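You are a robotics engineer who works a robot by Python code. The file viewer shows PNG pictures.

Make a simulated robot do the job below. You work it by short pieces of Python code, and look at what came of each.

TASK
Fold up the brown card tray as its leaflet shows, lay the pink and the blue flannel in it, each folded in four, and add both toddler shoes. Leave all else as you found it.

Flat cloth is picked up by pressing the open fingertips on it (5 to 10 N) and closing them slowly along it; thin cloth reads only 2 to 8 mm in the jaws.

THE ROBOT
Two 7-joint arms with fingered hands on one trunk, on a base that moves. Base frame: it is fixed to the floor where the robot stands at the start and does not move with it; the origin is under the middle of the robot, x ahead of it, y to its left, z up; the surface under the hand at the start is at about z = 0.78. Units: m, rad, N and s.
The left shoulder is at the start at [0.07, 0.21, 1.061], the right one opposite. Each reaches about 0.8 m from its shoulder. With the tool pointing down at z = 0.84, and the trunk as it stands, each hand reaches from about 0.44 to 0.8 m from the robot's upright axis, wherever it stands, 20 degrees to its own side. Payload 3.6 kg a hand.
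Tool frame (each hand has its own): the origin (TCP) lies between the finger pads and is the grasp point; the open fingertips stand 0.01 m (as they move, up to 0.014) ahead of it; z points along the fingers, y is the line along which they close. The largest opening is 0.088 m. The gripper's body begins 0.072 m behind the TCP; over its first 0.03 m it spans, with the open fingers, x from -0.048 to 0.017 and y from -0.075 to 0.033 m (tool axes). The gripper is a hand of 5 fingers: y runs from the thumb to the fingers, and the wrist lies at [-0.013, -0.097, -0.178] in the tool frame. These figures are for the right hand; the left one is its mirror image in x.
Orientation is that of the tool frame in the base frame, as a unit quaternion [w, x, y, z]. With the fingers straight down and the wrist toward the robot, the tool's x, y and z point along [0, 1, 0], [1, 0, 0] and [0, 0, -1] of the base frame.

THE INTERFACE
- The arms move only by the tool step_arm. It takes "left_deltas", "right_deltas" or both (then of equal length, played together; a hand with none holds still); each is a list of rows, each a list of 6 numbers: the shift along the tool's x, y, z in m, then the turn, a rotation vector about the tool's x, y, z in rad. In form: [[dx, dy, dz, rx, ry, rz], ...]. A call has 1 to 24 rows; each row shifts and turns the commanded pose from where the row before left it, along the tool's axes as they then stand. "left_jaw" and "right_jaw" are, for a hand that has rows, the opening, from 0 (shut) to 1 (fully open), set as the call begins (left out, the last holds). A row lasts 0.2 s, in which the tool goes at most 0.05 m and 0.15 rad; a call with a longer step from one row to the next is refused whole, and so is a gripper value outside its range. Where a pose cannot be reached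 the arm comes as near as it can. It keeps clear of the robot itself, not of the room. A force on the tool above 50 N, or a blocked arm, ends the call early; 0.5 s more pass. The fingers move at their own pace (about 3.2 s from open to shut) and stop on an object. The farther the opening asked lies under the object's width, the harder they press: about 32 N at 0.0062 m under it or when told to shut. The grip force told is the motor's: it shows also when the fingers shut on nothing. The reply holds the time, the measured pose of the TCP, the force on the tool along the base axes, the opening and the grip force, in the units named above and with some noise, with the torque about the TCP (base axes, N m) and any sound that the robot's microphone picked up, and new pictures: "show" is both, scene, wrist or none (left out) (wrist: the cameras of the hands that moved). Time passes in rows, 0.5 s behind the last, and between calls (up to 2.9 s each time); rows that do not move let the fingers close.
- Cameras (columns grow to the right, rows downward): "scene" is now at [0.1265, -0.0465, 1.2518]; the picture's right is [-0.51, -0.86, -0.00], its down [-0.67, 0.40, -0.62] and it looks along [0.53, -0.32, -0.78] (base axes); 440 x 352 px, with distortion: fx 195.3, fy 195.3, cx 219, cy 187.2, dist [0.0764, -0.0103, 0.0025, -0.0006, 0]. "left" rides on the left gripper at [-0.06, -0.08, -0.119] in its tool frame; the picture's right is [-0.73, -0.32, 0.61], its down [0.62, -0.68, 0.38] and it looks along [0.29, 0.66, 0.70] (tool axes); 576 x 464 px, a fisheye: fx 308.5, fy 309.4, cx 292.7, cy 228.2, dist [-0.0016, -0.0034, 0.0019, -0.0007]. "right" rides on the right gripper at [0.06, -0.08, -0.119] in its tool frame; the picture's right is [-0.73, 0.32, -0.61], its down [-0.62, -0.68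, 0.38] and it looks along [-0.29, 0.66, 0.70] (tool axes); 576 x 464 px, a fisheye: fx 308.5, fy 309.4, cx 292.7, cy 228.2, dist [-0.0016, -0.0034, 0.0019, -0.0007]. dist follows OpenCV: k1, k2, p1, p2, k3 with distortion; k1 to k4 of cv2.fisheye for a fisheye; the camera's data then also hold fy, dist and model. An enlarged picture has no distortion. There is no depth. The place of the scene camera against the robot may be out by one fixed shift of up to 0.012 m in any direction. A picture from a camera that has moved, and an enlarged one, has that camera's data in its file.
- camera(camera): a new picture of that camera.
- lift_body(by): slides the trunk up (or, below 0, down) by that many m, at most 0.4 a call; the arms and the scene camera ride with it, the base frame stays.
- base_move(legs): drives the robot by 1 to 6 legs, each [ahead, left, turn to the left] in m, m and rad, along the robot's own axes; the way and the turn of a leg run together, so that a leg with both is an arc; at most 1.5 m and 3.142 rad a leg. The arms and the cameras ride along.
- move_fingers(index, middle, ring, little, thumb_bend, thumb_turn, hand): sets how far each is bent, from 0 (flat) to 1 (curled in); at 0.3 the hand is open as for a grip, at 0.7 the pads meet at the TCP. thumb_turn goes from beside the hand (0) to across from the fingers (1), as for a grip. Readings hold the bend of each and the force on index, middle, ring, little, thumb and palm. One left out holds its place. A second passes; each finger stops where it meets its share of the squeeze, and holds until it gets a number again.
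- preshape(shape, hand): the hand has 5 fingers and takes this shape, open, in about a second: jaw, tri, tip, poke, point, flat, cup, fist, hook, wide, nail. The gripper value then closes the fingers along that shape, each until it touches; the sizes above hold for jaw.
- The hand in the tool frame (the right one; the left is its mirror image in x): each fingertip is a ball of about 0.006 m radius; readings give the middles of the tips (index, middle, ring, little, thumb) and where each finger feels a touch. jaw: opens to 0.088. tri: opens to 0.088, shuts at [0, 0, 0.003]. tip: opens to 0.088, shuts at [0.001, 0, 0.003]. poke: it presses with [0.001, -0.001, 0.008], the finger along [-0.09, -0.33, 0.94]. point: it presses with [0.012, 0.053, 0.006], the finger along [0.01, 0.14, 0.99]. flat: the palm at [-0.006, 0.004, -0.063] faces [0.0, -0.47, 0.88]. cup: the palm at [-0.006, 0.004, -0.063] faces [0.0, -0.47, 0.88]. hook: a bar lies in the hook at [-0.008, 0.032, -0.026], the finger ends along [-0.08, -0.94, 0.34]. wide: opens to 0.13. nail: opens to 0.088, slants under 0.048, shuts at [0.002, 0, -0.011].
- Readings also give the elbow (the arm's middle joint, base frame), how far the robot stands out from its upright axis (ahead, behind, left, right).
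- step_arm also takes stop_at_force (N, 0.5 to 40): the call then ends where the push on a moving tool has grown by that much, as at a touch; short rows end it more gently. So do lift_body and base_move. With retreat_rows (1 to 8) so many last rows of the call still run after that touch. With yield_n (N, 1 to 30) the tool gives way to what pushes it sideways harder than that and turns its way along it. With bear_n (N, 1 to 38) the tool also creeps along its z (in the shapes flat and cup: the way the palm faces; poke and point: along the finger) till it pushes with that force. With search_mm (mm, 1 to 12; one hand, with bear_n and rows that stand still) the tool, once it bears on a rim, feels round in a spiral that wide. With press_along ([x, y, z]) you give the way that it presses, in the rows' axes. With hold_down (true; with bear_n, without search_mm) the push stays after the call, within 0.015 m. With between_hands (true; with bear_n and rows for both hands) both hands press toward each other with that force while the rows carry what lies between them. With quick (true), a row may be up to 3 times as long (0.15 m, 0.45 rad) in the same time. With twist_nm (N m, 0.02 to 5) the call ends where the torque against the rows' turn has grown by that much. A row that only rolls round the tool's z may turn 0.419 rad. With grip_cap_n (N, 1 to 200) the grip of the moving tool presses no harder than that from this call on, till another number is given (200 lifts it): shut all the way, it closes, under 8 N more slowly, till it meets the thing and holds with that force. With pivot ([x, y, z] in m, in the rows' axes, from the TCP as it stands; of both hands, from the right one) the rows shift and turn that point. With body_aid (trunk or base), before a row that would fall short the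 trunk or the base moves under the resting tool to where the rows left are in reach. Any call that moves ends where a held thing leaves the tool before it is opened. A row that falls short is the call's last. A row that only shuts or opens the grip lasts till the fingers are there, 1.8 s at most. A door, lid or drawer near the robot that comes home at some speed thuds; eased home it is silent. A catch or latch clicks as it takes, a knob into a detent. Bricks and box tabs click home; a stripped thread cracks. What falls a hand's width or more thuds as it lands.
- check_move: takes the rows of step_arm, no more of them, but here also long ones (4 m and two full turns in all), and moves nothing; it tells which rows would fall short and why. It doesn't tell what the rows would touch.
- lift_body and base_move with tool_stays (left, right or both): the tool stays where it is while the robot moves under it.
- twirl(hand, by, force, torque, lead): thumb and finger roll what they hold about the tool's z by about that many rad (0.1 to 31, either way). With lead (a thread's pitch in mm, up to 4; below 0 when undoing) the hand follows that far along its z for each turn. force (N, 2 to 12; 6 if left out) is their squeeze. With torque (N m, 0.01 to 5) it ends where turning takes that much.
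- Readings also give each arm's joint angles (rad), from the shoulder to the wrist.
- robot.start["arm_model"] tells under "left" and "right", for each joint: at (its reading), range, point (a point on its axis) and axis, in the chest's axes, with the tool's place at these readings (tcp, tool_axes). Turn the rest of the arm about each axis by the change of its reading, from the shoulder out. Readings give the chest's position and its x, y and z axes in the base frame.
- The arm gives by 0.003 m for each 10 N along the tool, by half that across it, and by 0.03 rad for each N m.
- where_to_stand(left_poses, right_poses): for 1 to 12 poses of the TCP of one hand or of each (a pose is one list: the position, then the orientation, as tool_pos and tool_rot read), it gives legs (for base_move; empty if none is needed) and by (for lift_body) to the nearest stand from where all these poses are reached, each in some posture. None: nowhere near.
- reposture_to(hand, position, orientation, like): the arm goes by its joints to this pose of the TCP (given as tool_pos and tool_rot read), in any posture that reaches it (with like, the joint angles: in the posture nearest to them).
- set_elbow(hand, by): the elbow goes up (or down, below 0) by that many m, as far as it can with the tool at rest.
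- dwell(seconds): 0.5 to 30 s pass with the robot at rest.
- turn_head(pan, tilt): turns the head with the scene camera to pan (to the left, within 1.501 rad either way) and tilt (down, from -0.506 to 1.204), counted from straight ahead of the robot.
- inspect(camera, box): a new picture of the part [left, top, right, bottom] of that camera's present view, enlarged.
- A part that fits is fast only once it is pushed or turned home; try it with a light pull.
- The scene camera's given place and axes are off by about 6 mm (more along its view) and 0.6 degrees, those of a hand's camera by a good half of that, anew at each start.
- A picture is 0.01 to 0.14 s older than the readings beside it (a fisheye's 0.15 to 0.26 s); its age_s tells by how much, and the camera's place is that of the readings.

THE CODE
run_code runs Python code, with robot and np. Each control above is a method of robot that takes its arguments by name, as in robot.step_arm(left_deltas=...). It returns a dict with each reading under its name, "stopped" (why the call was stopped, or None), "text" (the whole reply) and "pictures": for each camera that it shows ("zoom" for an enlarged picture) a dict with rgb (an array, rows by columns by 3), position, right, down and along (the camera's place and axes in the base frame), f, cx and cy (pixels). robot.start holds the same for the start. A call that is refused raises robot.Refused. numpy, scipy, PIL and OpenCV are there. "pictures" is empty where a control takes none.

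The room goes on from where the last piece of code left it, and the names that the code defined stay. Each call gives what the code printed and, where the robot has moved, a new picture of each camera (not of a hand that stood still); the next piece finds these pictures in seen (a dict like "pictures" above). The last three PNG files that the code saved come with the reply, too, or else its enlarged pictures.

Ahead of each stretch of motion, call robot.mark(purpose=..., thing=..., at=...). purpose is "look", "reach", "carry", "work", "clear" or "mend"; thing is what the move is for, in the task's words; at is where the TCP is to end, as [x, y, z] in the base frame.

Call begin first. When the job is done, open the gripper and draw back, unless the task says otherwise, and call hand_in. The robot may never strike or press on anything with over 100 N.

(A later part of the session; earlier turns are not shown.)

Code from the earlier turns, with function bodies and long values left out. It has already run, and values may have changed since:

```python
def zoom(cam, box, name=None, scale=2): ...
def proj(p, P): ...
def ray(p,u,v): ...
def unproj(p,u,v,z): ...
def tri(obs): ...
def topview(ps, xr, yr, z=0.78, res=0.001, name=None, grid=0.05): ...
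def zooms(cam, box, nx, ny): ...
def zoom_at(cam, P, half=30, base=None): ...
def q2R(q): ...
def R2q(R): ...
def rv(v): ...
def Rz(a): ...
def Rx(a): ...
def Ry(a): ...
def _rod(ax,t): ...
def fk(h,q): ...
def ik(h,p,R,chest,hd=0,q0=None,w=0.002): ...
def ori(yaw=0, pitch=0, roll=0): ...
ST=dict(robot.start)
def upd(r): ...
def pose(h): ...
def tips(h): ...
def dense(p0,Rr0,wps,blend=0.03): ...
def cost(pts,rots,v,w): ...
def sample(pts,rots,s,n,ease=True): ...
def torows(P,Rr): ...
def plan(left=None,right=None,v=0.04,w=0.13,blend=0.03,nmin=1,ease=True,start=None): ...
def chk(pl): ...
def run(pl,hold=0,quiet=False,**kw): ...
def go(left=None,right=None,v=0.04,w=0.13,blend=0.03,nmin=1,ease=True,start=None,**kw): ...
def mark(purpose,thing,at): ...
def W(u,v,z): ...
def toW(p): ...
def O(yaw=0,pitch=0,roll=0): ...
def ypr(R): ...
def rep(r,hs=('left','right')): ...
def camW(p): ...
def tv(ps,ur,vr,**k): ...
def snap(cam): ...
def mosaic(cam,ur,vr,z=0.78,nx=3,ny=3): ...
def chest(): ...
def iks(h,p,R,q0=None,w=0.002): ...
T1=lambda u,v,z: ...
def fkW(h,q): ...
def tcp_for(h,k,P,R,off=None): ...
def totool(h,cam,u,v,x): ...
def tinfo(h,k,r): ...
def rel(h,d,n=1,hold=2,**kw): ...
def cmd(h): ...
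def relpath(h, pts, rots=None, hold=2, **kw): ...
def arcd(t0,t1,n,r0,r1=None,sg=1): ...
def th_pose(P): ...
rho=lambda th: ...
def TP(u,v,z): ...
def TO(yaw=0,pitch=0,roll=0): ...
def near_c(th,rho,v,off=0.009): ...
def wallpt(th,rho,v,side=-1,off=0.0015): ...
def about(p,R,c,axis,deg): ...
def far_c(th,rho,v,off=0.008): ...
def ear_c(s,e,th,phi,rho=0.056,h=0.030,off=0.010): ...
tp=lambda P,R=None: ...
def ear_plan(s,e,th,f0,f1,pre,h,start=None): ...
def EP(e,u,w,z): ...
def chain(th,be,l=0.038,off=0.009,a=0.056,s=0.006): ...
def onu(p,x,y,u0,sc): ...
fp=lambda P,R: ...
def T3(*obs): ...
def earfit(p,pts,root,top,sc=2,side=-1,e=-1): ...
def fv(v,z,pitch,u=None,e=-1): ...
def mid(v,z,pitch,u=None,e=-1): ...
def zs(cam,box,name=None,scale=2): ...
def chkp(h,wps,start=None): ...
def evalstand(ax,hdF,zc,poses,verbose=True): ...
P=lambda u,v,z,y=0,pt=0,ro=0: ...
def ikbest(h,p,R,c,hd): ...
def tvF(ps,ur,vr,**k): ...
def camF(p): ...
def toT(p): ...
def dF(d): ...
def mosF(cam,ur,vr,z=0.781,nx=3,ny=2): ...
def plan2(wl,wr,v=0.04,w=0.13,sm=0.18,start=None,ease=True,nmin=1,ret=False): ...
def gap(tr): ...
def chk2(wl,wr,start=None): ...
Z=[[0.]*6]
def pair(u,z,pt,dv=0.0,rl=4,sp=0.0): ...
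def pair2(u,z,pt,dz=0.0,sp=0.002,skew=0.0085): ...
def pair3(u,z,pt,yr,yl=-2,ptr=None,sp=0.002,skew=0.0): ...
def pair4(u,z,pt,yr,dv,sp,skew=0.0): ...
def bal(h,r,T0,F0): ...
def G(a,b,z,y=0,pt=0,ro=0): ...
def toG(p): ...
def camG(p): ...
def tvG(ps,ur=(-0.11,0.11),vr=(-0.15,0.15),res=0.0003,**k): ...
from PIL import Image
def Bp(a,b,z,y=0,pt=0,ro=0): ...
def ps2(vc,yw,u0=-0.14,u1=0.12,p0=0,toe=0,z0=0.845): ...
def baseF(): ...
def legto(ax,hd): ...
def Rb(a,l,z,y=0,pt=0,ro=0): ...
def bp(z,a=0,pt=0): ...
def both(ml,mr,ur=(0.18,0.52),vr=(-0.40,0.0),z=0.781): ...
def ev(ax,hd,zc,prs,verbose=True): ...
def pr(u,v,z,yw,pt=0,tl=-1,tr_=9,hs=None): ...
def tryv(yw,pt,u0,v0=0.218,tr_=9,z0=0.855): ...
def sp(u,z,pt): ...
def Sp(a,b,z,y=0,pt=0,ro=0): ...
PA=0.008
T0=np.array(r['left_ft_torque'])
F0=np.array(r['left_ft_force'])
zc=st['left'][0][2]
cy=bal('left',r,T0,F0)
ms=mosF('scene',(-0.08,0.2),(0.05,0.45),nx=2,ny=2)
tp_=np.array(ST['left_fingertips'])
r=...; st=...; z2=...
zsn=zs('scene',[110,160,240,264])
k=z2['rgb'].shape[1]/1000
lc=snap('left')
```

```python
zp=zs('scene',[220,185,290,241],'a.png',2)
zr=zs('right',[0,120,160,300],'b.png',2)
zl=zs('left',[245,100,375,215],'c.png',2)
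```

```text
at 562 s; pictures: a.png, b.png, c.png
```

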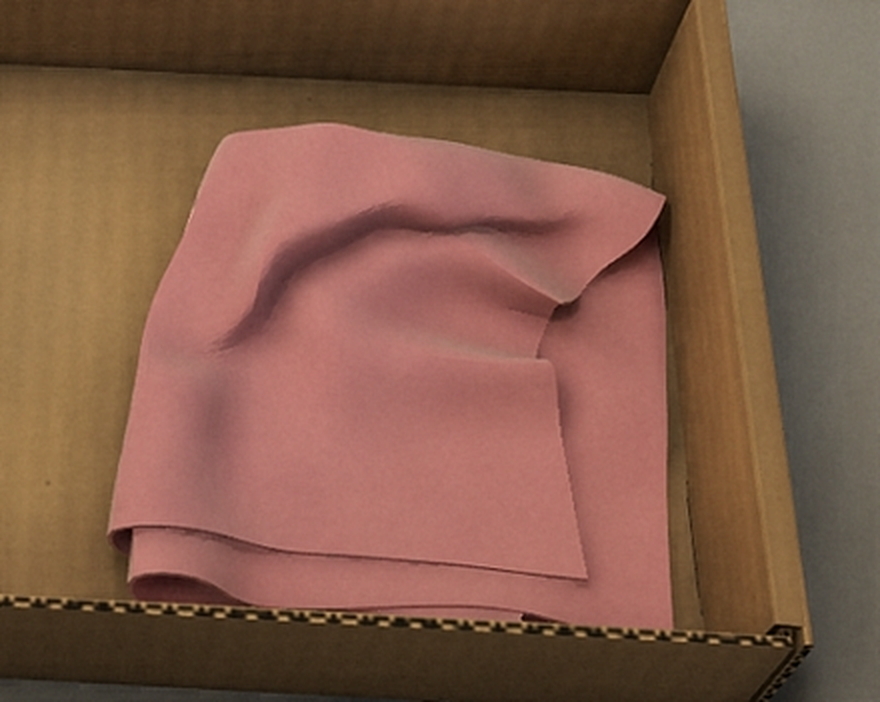

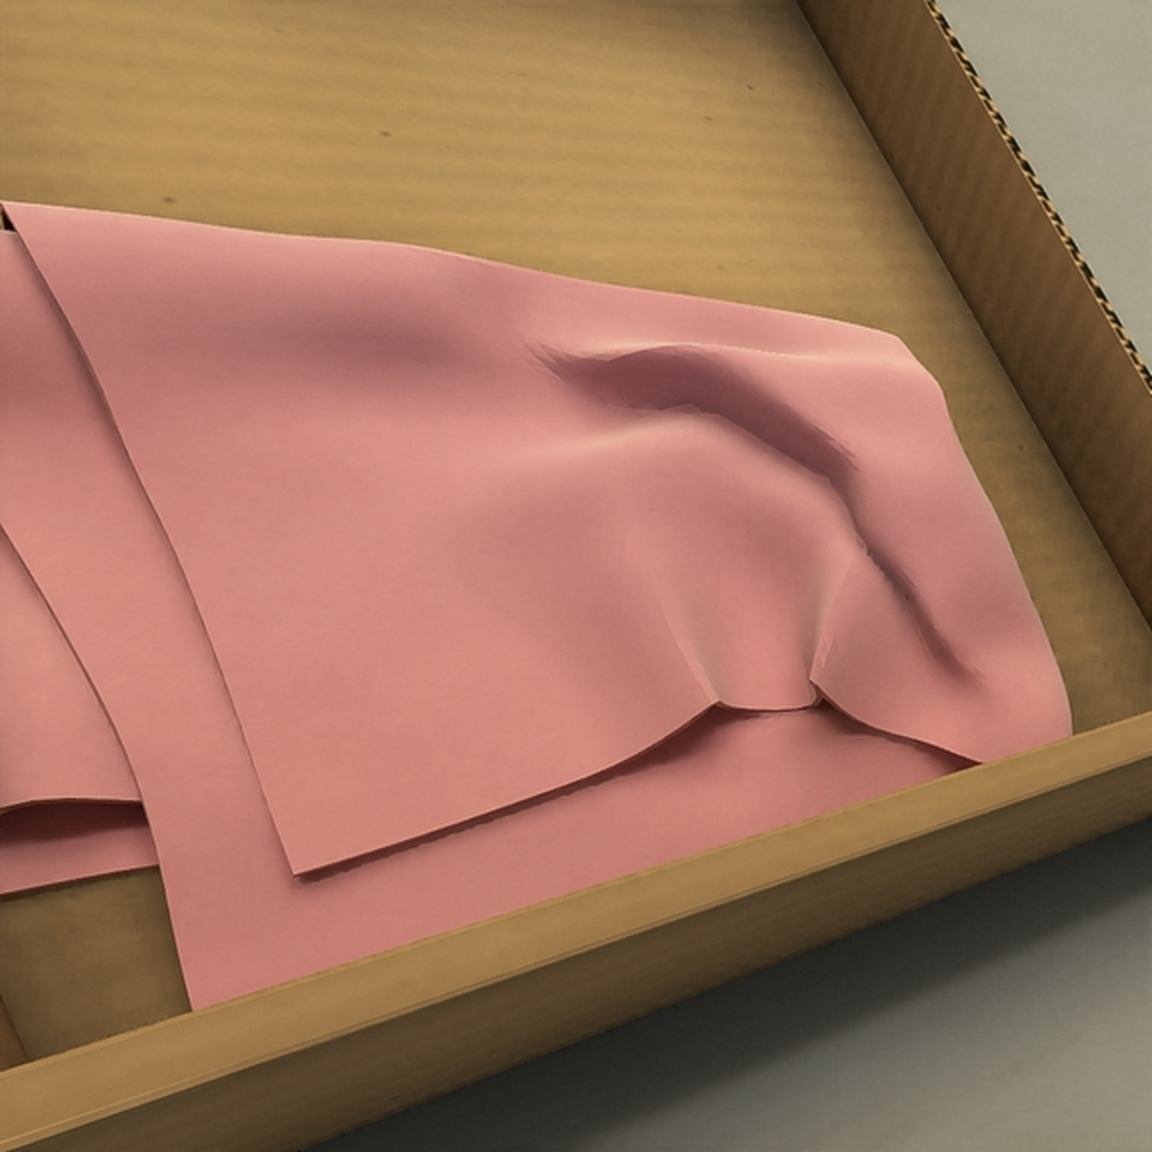

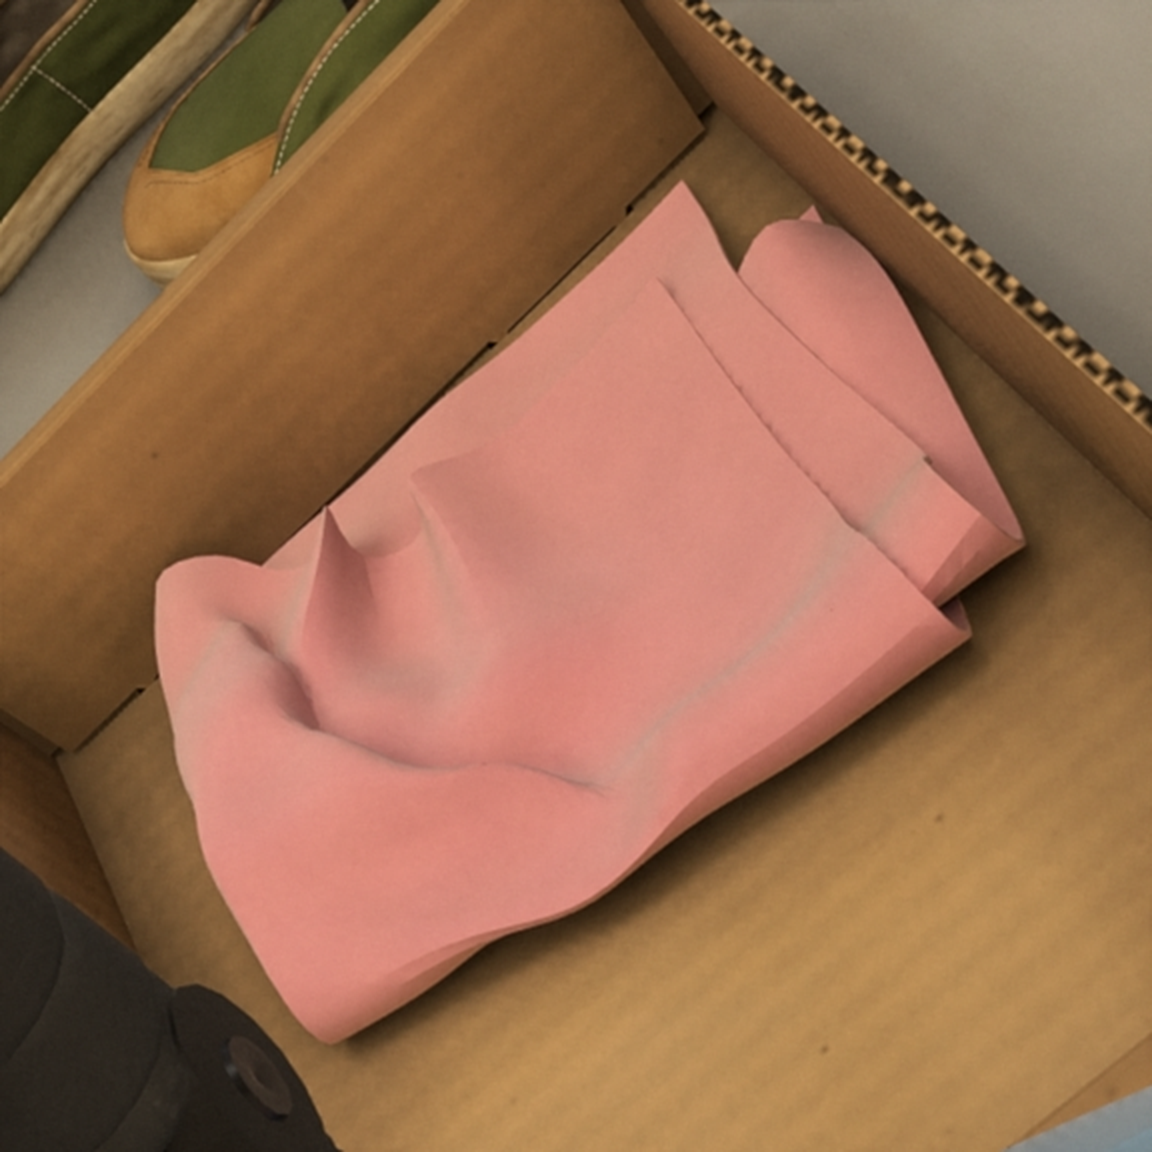

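```python
for nm,obs in [('pleat start',[(zp,215,350),(zr,540,355),(zl,600,790)]),('near crease',[(zp,110,530),(zl,965,630)]),('far left',[(zp,228,135),(zr,897,337)]),('ridge',[(zp,320,125),(zr,940,390)]),('peak',[(zp,565,303),(zr,812,680),(zl,327,508)])]:
    X,e=tri([(p,x/2,y/2) for p,x,y in obs]); print(nm,np.round(toG(X),4),np.round(e,4))
A_=0.012
sw=[G(A_,0.215,0.924,-90,0,0),G(A_,0.15,0.908,-90,0,0),G(A_,0.085,0.872,-90,4,0),G(A_,0.035,0.838,-90,10,0),G(A_,-0.008,0.825,-90,16,0)]
q=chkp('left',sw+[G(A_,-0.05,0.835,-90,18,0)])
```

```text
pleat start [-0.0025 -0.0025  0.7932] [0.0021 0.001  0.0026]
near crease [-0.0583  0.0239  0.7932] [0.0003 0.0003]
far left [ 0.0593 -0.0058  0.8014] [0.0006 0.0006]
ridge [ 0.0563 -0.0303  0.8138] [0.0006 0.0006]
peak [ 0.009  -0.0934  0.8079] [0.0028 0.0018 0.0022]
every row is in reach
left
at 562 s; pictures: scene
```

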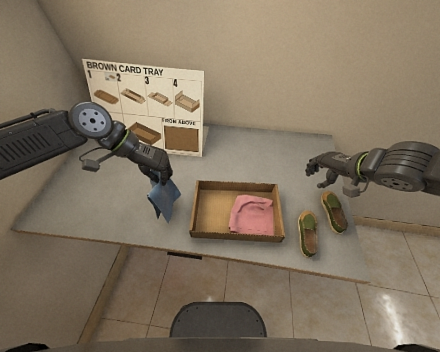

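```python
A_=0.002
sw=[G(A_,0.215,0.924,-90,0,0),G(A_,0.15,0.908,-90,0,0),G(A_,0.085,0.872,-90,4,0),G(A_,0.035,0.836,-90,10,0),G(A_,-0.002,0.821,-90,16,0)]
mark('carry','blue flannel',sw[-1][0])
r=go(left=sw,v=0.018,blend=0.015,hold=2)
zp=zs('scene',[180,165,300,261],'a.png',3)
zr=zs('right',[0,0,220,260],'b.png',2)
zl=zs('left',[230,150,576,464],'c.png',2)
```

```text
t 566.1 stopped: None
  left W [ 0.4506 -0.1953  0.8209] ypr [-79.9, 15.8, 0.2] F [ 0.  -0.2 -0.5] w 0.0 g 32.3 ff [0.1, 0.0, 0.0, 0.0, 0.0, 0.0]
  >> left joints allow a turn about the tool's z of: [1.047, -1.92]
at 566 s; pictures: scene, left, a.png, b.png, c.png
```

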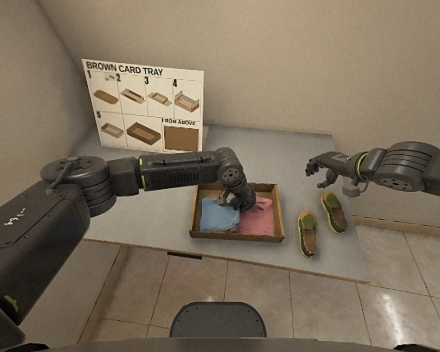

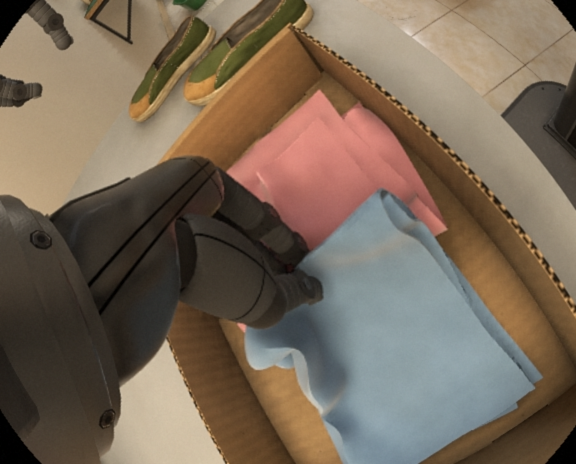

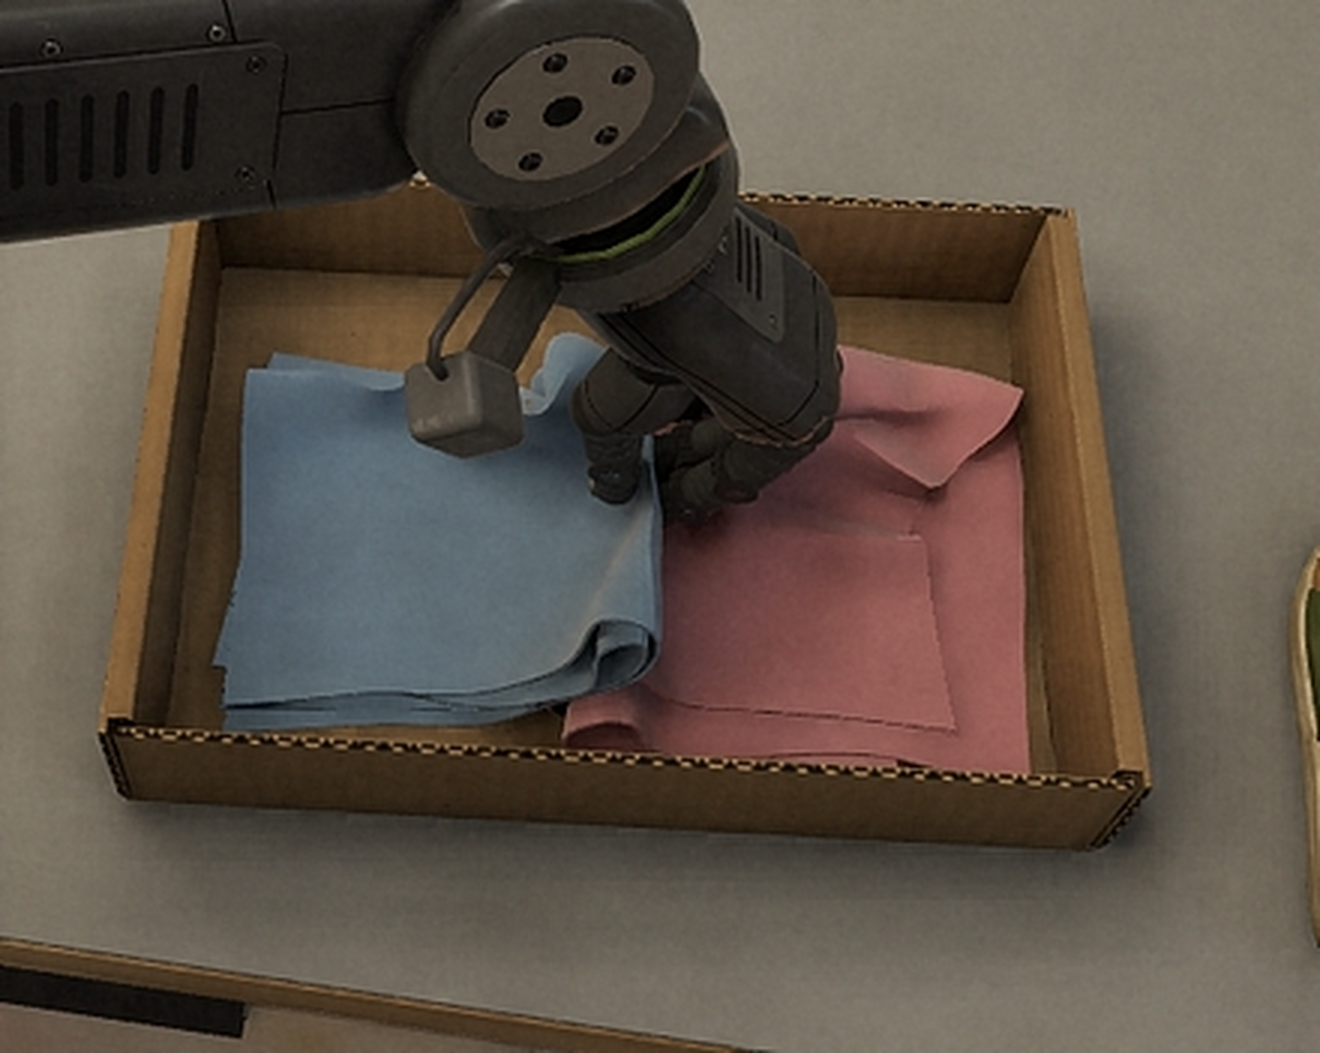

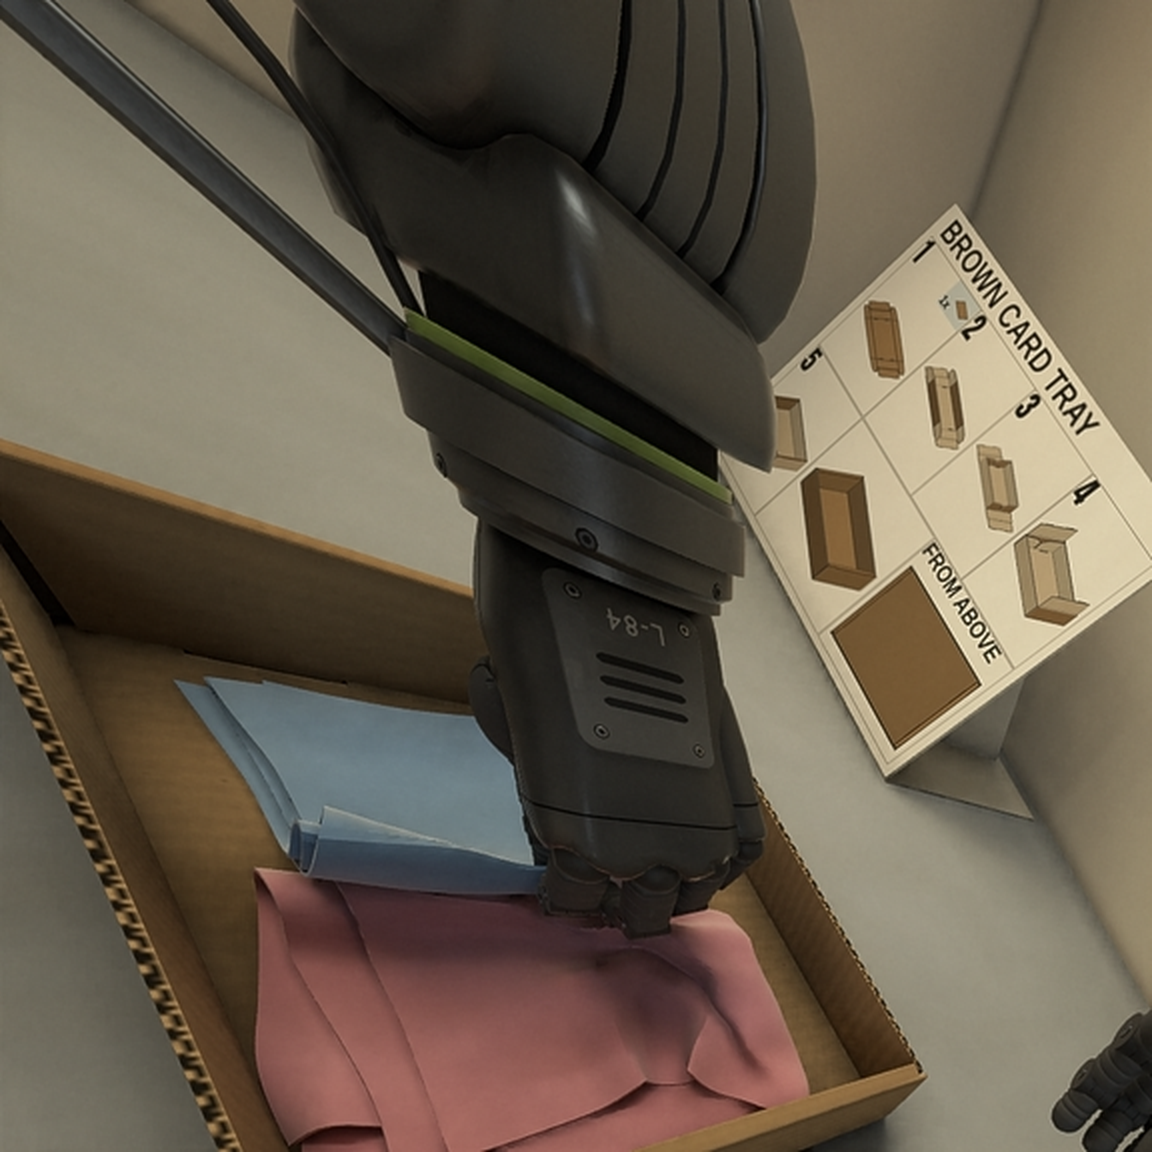

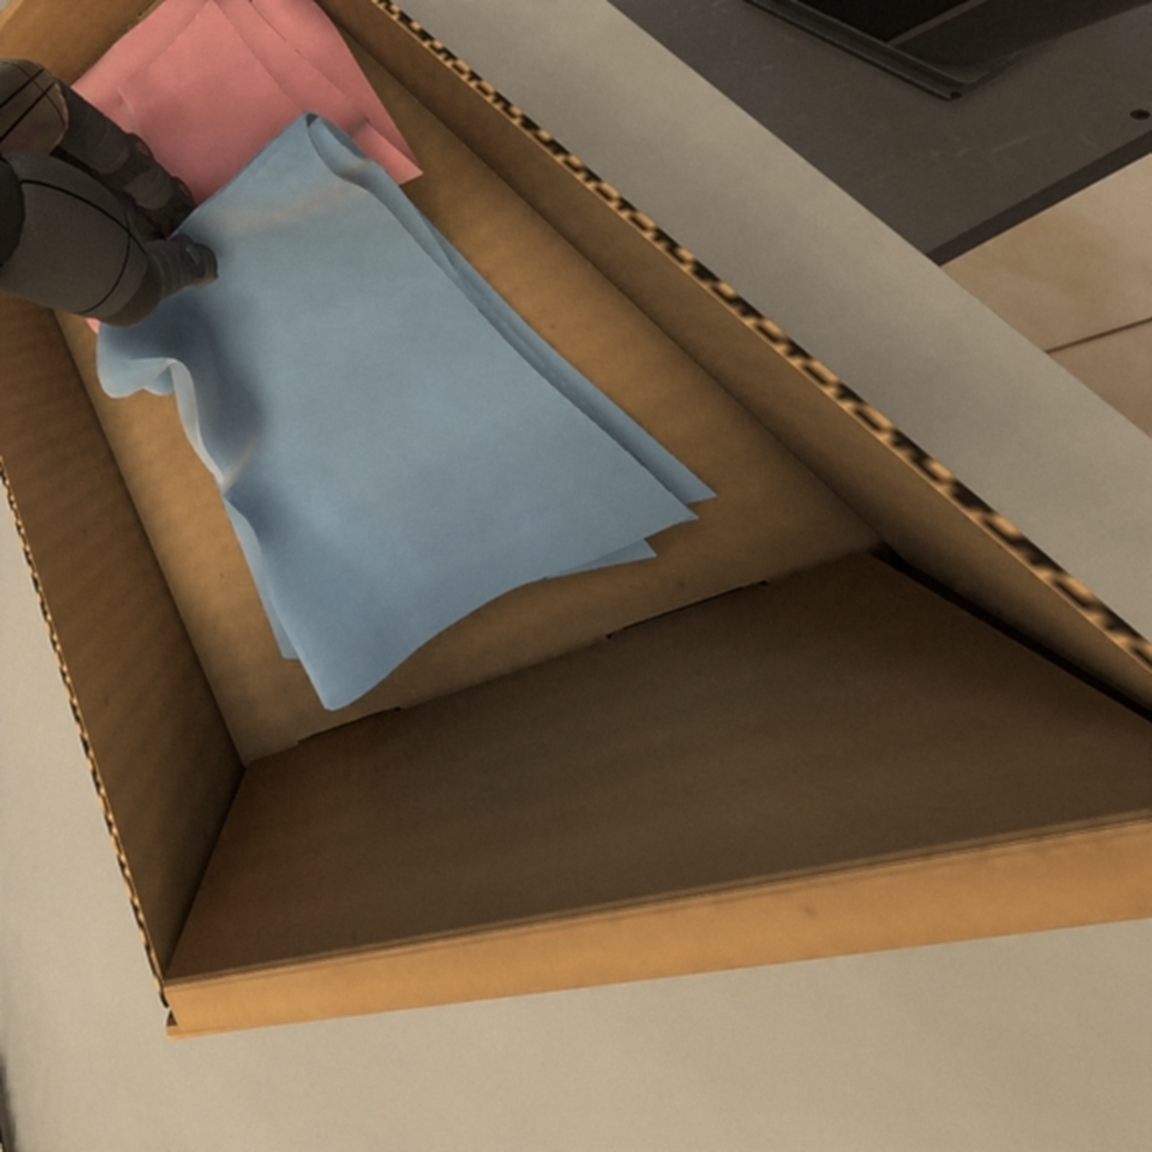

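```python
mark('clear','blue flannel',G(0.0,0.2,0.95)[0])
r=go(left=[G(A_,-0.013,0.823,-90,17,0)],nmin=6,ease=False,left_jaw=0.33,quiet=True)
wps=[G(A_,-0.033,0.826,-90,17,0),G(A_,-0.042,0.84,-90,15,0),G(A_,-0.035,0.89,-88,8,0)]
r=go(left=wps,v=0.014,blend=0.01,quiet=True)
r=go(left=[G(0.0,0.08,0.93,-75,0,0),G(-0.02,0.27,0.95,-45,-5,0)],v=0.04)
zp=zs('scene',[180,165,300,261],'a.png',3)
zq=zs('scene',[280,180,370,270],'b.png',2)
```

```text
t 573.0 stopped: None
  left W [0.3794 0.0682 0.9499] ypr [-34.6, -5.0, -0.0] F [ 0.4 -0.4 -0.1] w 0.0304 g 0.2 ff [0.0, 0.0, 0.1, 0.1, 0.1, 0.1]
  >> left joints allow a turn about the tool's z of: [3.142, -1.047]
at 573 s; pictures: scene, left, a.png, b.png
```

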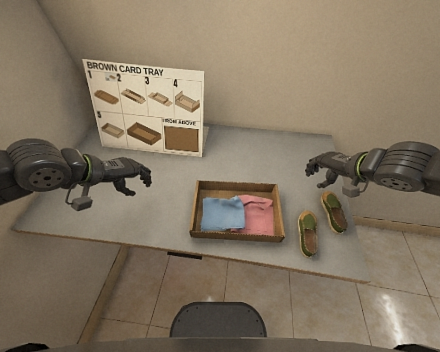

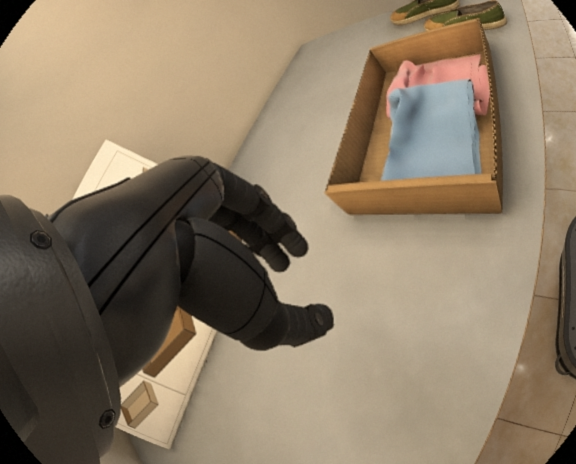

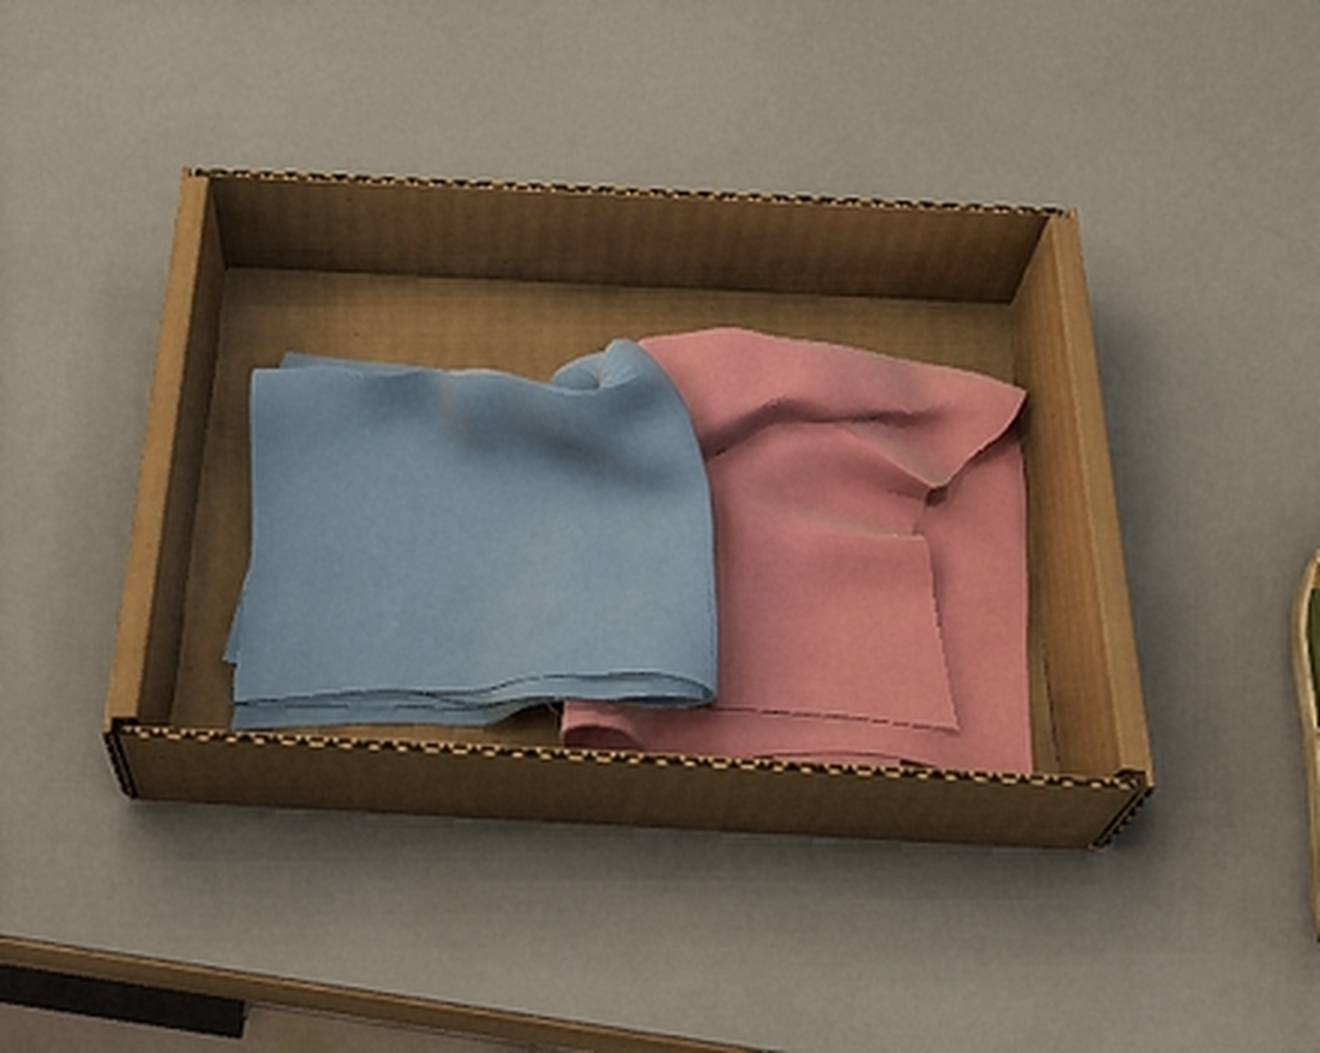

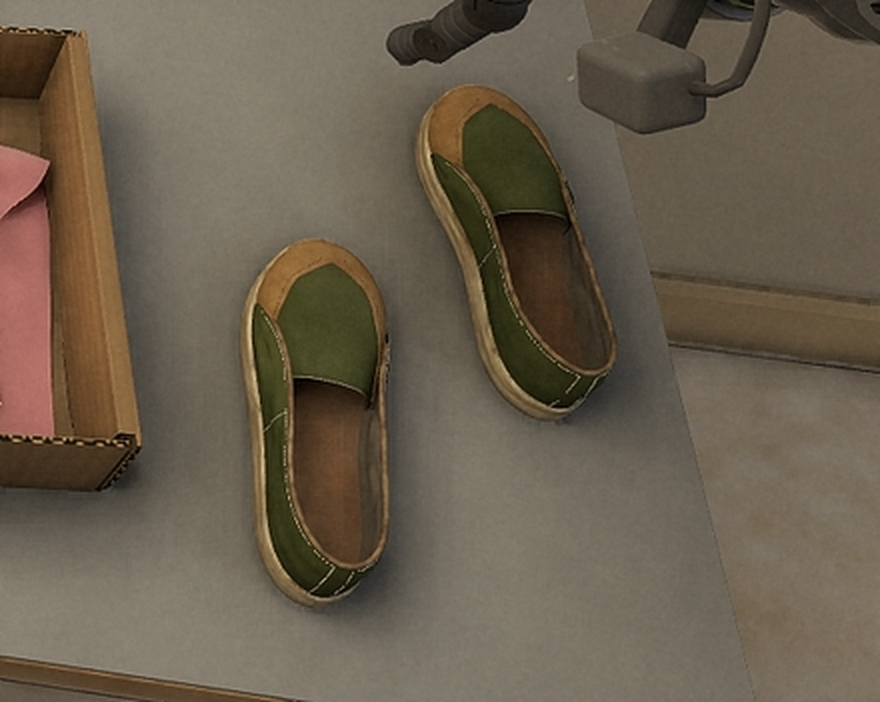

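```python
zr=zs('right',[0,330,320,464],'a.png',2)
zl=zs('left',[380,0,520,50],'b.png',2)
ms=mosF('scene',(-0.06,0.24),(-0.47,-0.25),nx=1,ny=2); mr=mosF('right',(-0.06,0.24),(-0.47,-0.25),nx=2,ny=1)
tvF(ms,(-0.07,0.25),(-0.49,-0.21),res=0.0004,name='c.png',z=0.79,grid=0.02); A=Image.open('c.png').copy()
tvF(mr,(-0.07,0.25),(-0.49,-0.21),res=0.0004,name='c.png',z=0.79,grid=0.02); B=Image.open('c.png').copy()
C=Image.new('RGB',(A.width*2,A.height)); C.paste(A,(0,0)); C.paste(B,(A.width,0)); C.save('c.png')
```

```text
at 573 s; pictures: a.png, b.png, c.png
```

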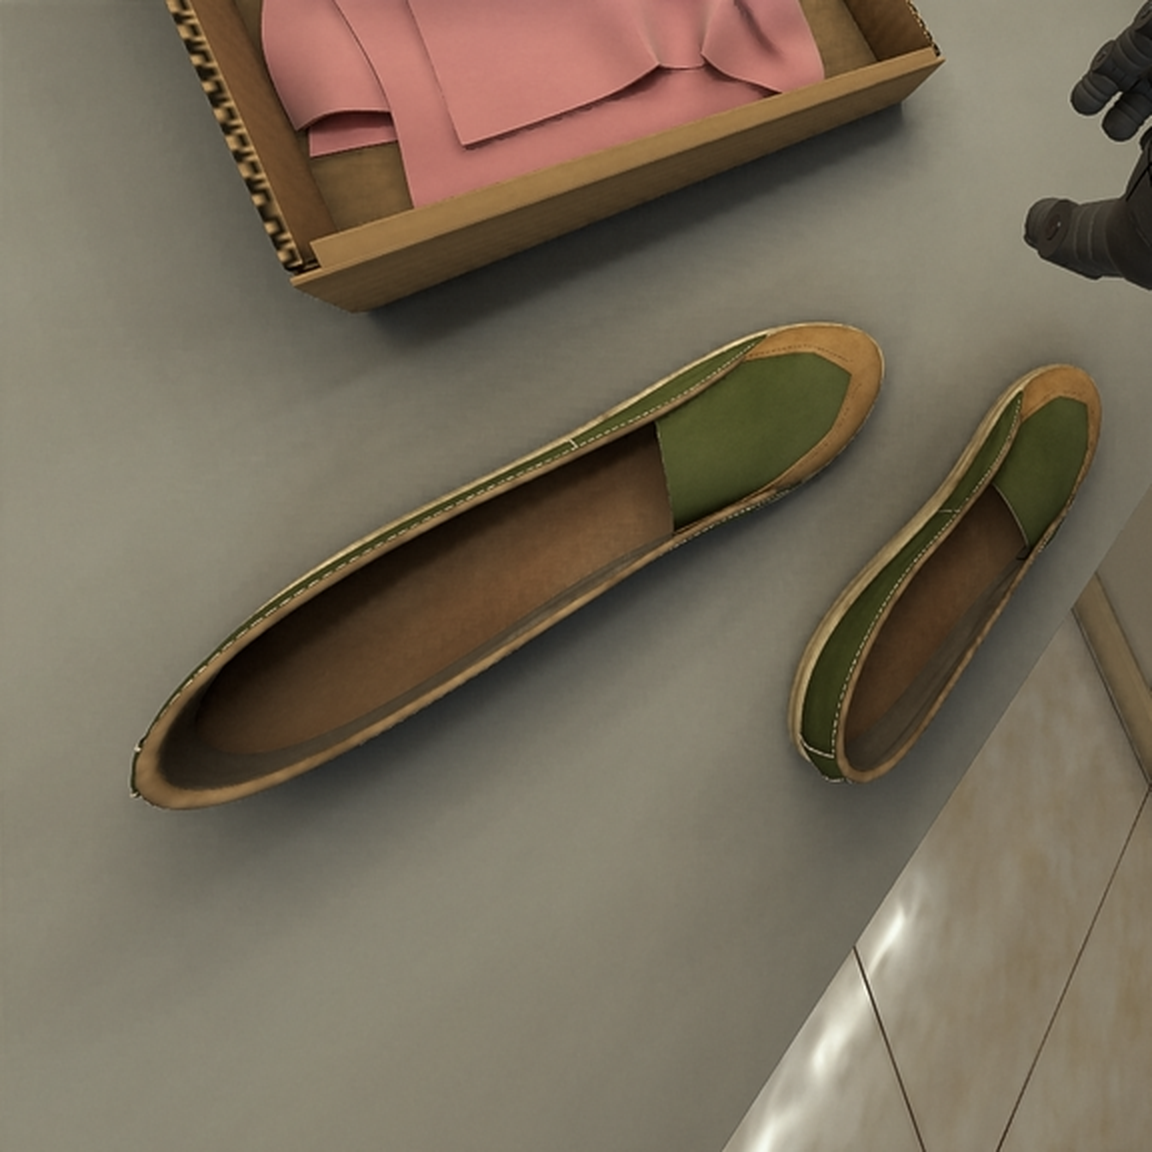

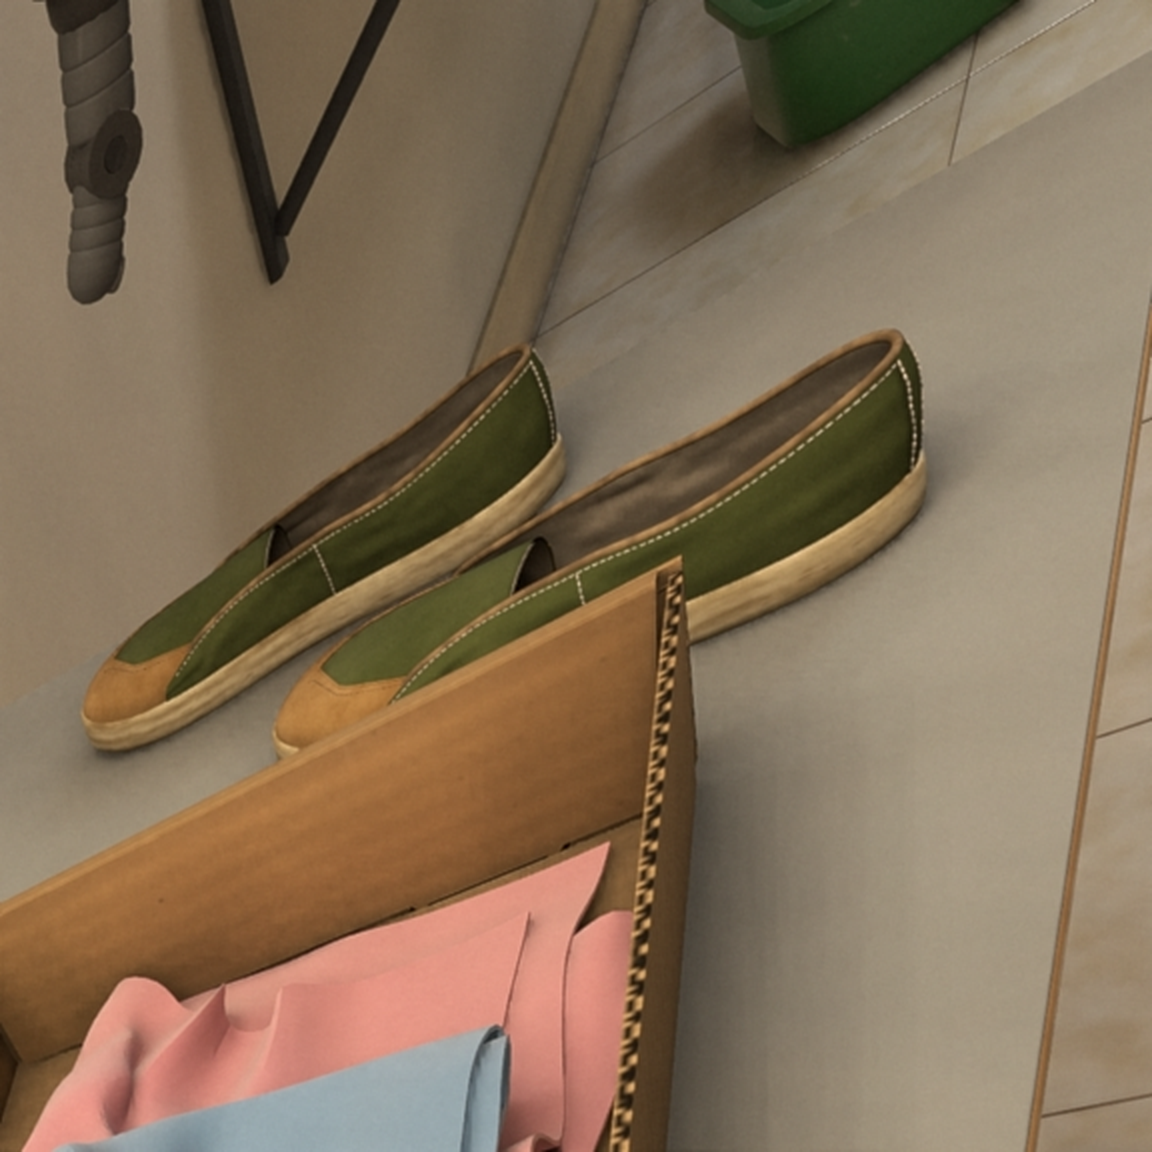

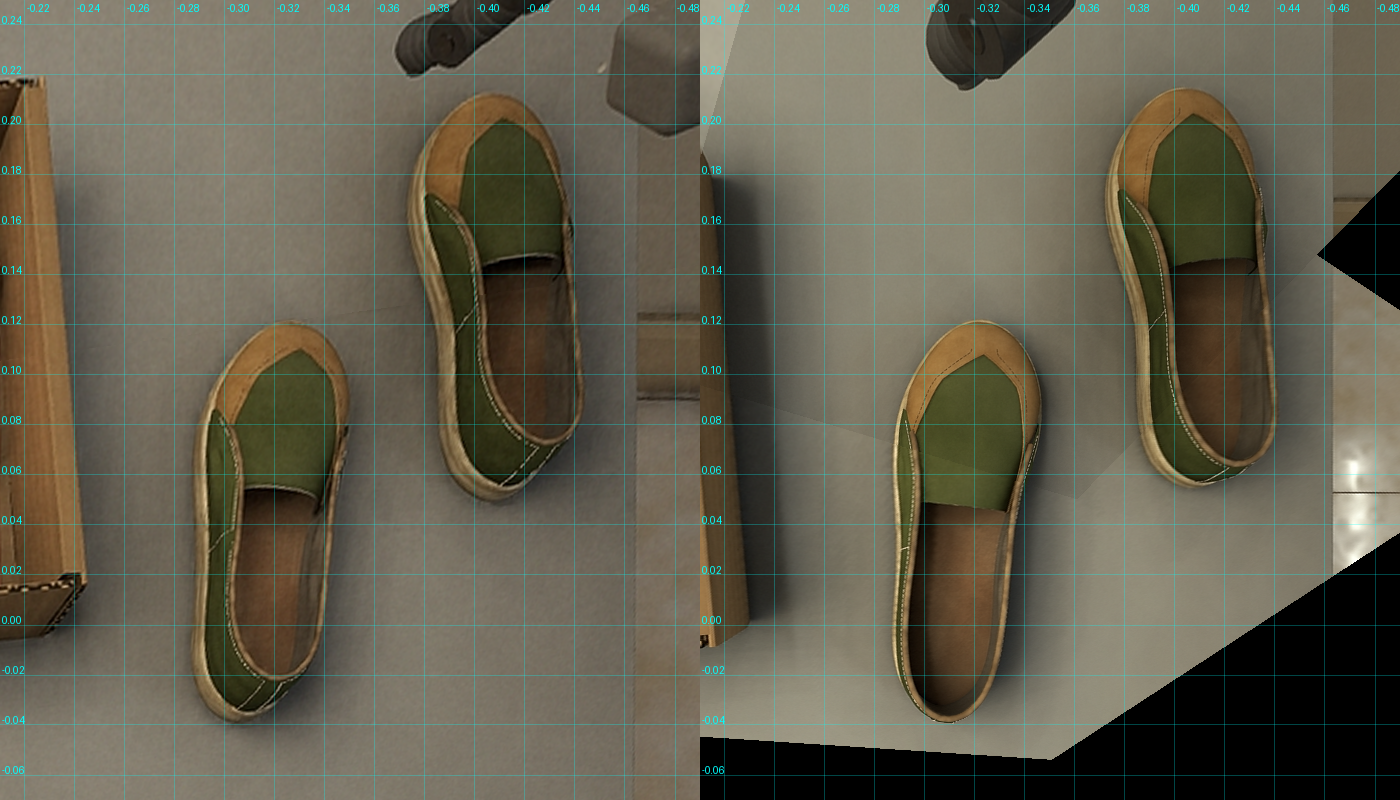

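```python
for nm,obs in [('s1 vamp tip',[(zq,332,263),(zr,852,374),(zl,323,668)]),('s1 seam top',[(zq,285,415),(zr,575,446),(zl,578,572)]),('s1 tongue mid',[(zq,335,381),(zr,667,475),(zl,537,540)]),('s1 heel top',[(zq,350,568),(zr,138,775),(zl,897,333)]),
               ('s2 vamp tip',[(zq,490,104),(zr,1087,404),(zl,116,657)]),('s2 seam top',[(zq,497,247),(zr,957,512),(zl,316,546)]),('s2 tongue mid',[(zq,535,210),(zr,1013,512),(zl,275,527)]),('s2 heel top',[(zq,594,374),(zr,848,780),(zl,530,346)])]:
    print(nm,*T3(*[(p,x/2,y/2) for p,x,y in obs]))
print(ST['right_joint angles'],toT(pose('right')[0]))
```

```text
s1 vamp tip [ 0.1048 -0.3226  0.804 ] [2.8 1.2 2.3]
s1 seam top [ 0.0319 -0.2938  0.8105] [3.7 1.3 3.7]
s1 tongue mid [ 0.0465 -0.3145  0.8131] [2.2 1.  1.5]
s1 heel top [-0.0287 -0.3072  0.8215] [4.2 1.6 4.4]
s2 vamp tip [ 0.1958 -0.4022  0.8039] [3.  1.3 2.2]
s2 seam top [ 0.1198 -0.3902  0.8081] [3.2 1.6 3.3]
s2 tongue mid [ 0.1361 -0.4052  0.8142] [3.3 2.2 2.1]
s2 heel top [ 0.0623 -0.4152  0.8174] [2.8 0.8 3.5]
[1.756, 1.342, -2.143, 2.133, 0.918, -0.569, 0.688] [ 0.1435 -0.2861  0.9396]
at 573 s; pictures: none, as the robot has not moved
```

```python
S1=dict(u=0.031,v=-0.3128,a=-4.5)
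def Sh(S,z,du=0,dv=0): return P(S['u']+du,S['v']+dv,z,90+S['a'],0,-1)
wps=[Sh(S1,0.885,0.012,0.002),Sh(S1,0.835)]
q=chkp('right',wps+[Sh(S1,0.797),Sh(S1,0.89),G(-0.012,0.06,0.89,90,0,-1),G(-0.012,0.06,0.805,90,0,-1)])
if 'every row' in q['text']:
    mark('reach','toddler shoe',Sh(S1,0.797)[0])
    r=go(right=wps,right_jaw=0.8,hold=1)
    mr=mosF('right',(-0.06,0.14),(-0.37,-0.26),nx=1,ny=1)
    tvF(mr,(-0.06,0.14),(-0.39,-0.24),res=0.0003,name='c.png',z=0.81,grid=0.02)
    print(np.round(toT(tips('right')),4))
```

```text
every row is in reach
right 
t 576.4 stopped: None
  right W [ 0.4217 -0.4271  0.8347] ypr [91.1, -0.1, -0.9] F [ 0.  -0.1  0.2] w 0.0713 g 0.1 ff [0.0, 0.1, 0.1, 0.0, 0.0, 0.0]
  >> right joints allow a turn about the tool's z of: [0.175, -3.142]
[[ 0.0297 -0.2715  0.8326]
 [ 0.0432 -0.2741  0.8309]
 [ 0.0576 -0.2741  0.8355]
 [ 0.0693 -0.2741  0.8486]
 [ 0.0284 -0.3559  0.8312]]
at 576 s; pictures: scene, right, c.png
```

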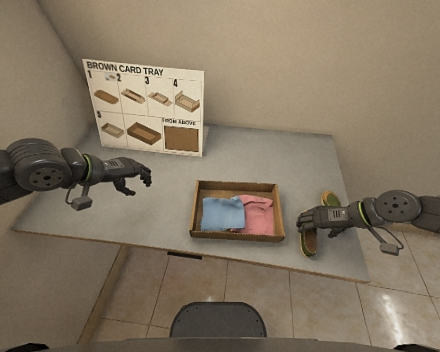

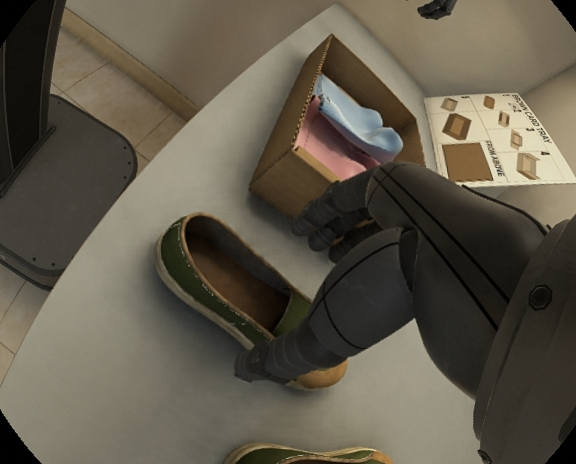

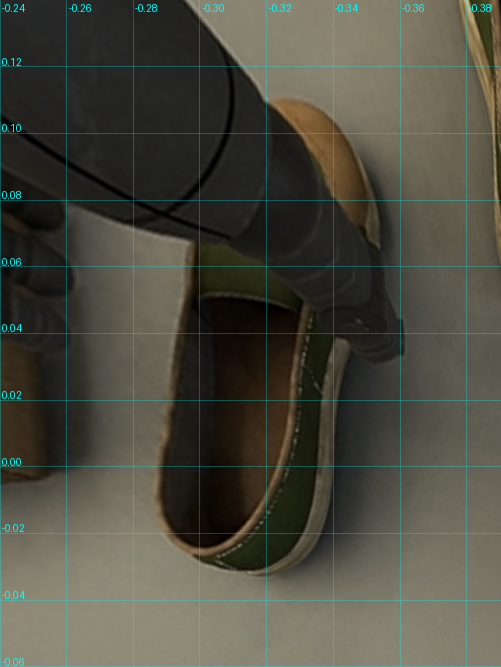

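```python
S1['v']=-0.3122
r=go(right=[Sh(S1,0.797)],v=0.015,quiet=True)
F0=np.array(r['right_ft_force'])
r=run({'right':Z*6},right_jaw=0.0,grip_cap_n=14)
print(ST['right_fingertips'],ST.get('right_touch'))
```

```text
t 580.4 stopped: None
  right W [ 0.4213 -0.4262  0.7976] ypr [91.1, -0.2, -0.9] F [ 0.9 -0.9  2.4] w 0.033 g 13.9 ff [7.3, 3.9, 1.4, 0.4, 14.0, 0.0]
  >> right joints allow a turn about the tool's z of: [0.175, -3.142]
[[0.0047, 0.0207, 0.0023], [-0.0097, 0.0218, 0.0029], [-0.0227, 0.0218, 0.0], [-0.0363, 0.0171, -0.0099], [0.0008, -0.0273, 0.0022]] [[0.0043, 0.0179, 0.0047], [-0.01, 0.0187, 0.0051], [-0.0229, 0.0178, 0.0015], [-0.0342, 0.0148, -0.0068], [0.0012, -0.023, 0.0025]]
at 580 s; pictures: scene, right
```

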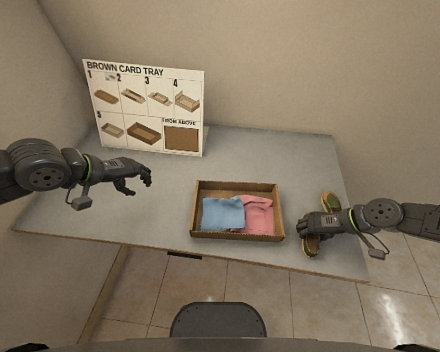

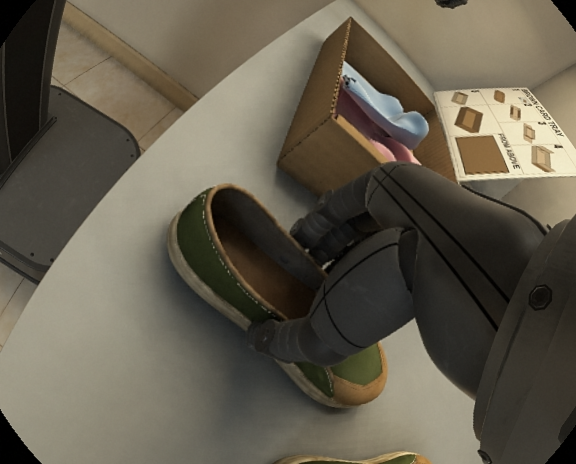

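```python
wps=[Sh(S1,0.885),G(-0.012,-0.05,0.895,90,0,-1),G(-0.012,0.062,0.89,90,0,-1),G(-0.012,0.062,0.868,90,0,-1)]
mark('carry','toddler shoe',G(-0.012,0.062,0.808)[0])
r=go(right=wps,v=0.035,blend=0.025,hold=1)
zp=zs('scene',[180,165,300,261],'a.png',3)
mr=[snap('right'),zs('right',[140,150,420,430])]
zb=pose('right')[0][2]-0.797+0.79
tvG(mr,name='c.png',z=zb,grid=0.02)
```

```text
t 584.2 stopped: None
  right W [ 0.425  -0.1347  0.8665] ypr [100.4, 0.2, -1.3] F [ 0.3 -0.  -0.6] w 0.0312 g 13.9 ff [7.6, 3.9, 1.4, 0.0, 13.4, 0.1]
  >> right joints allow a turn about the tool's z of: [0.0, 0.0]
at 584 s; pictures: scene, right, a.png, c.png
```

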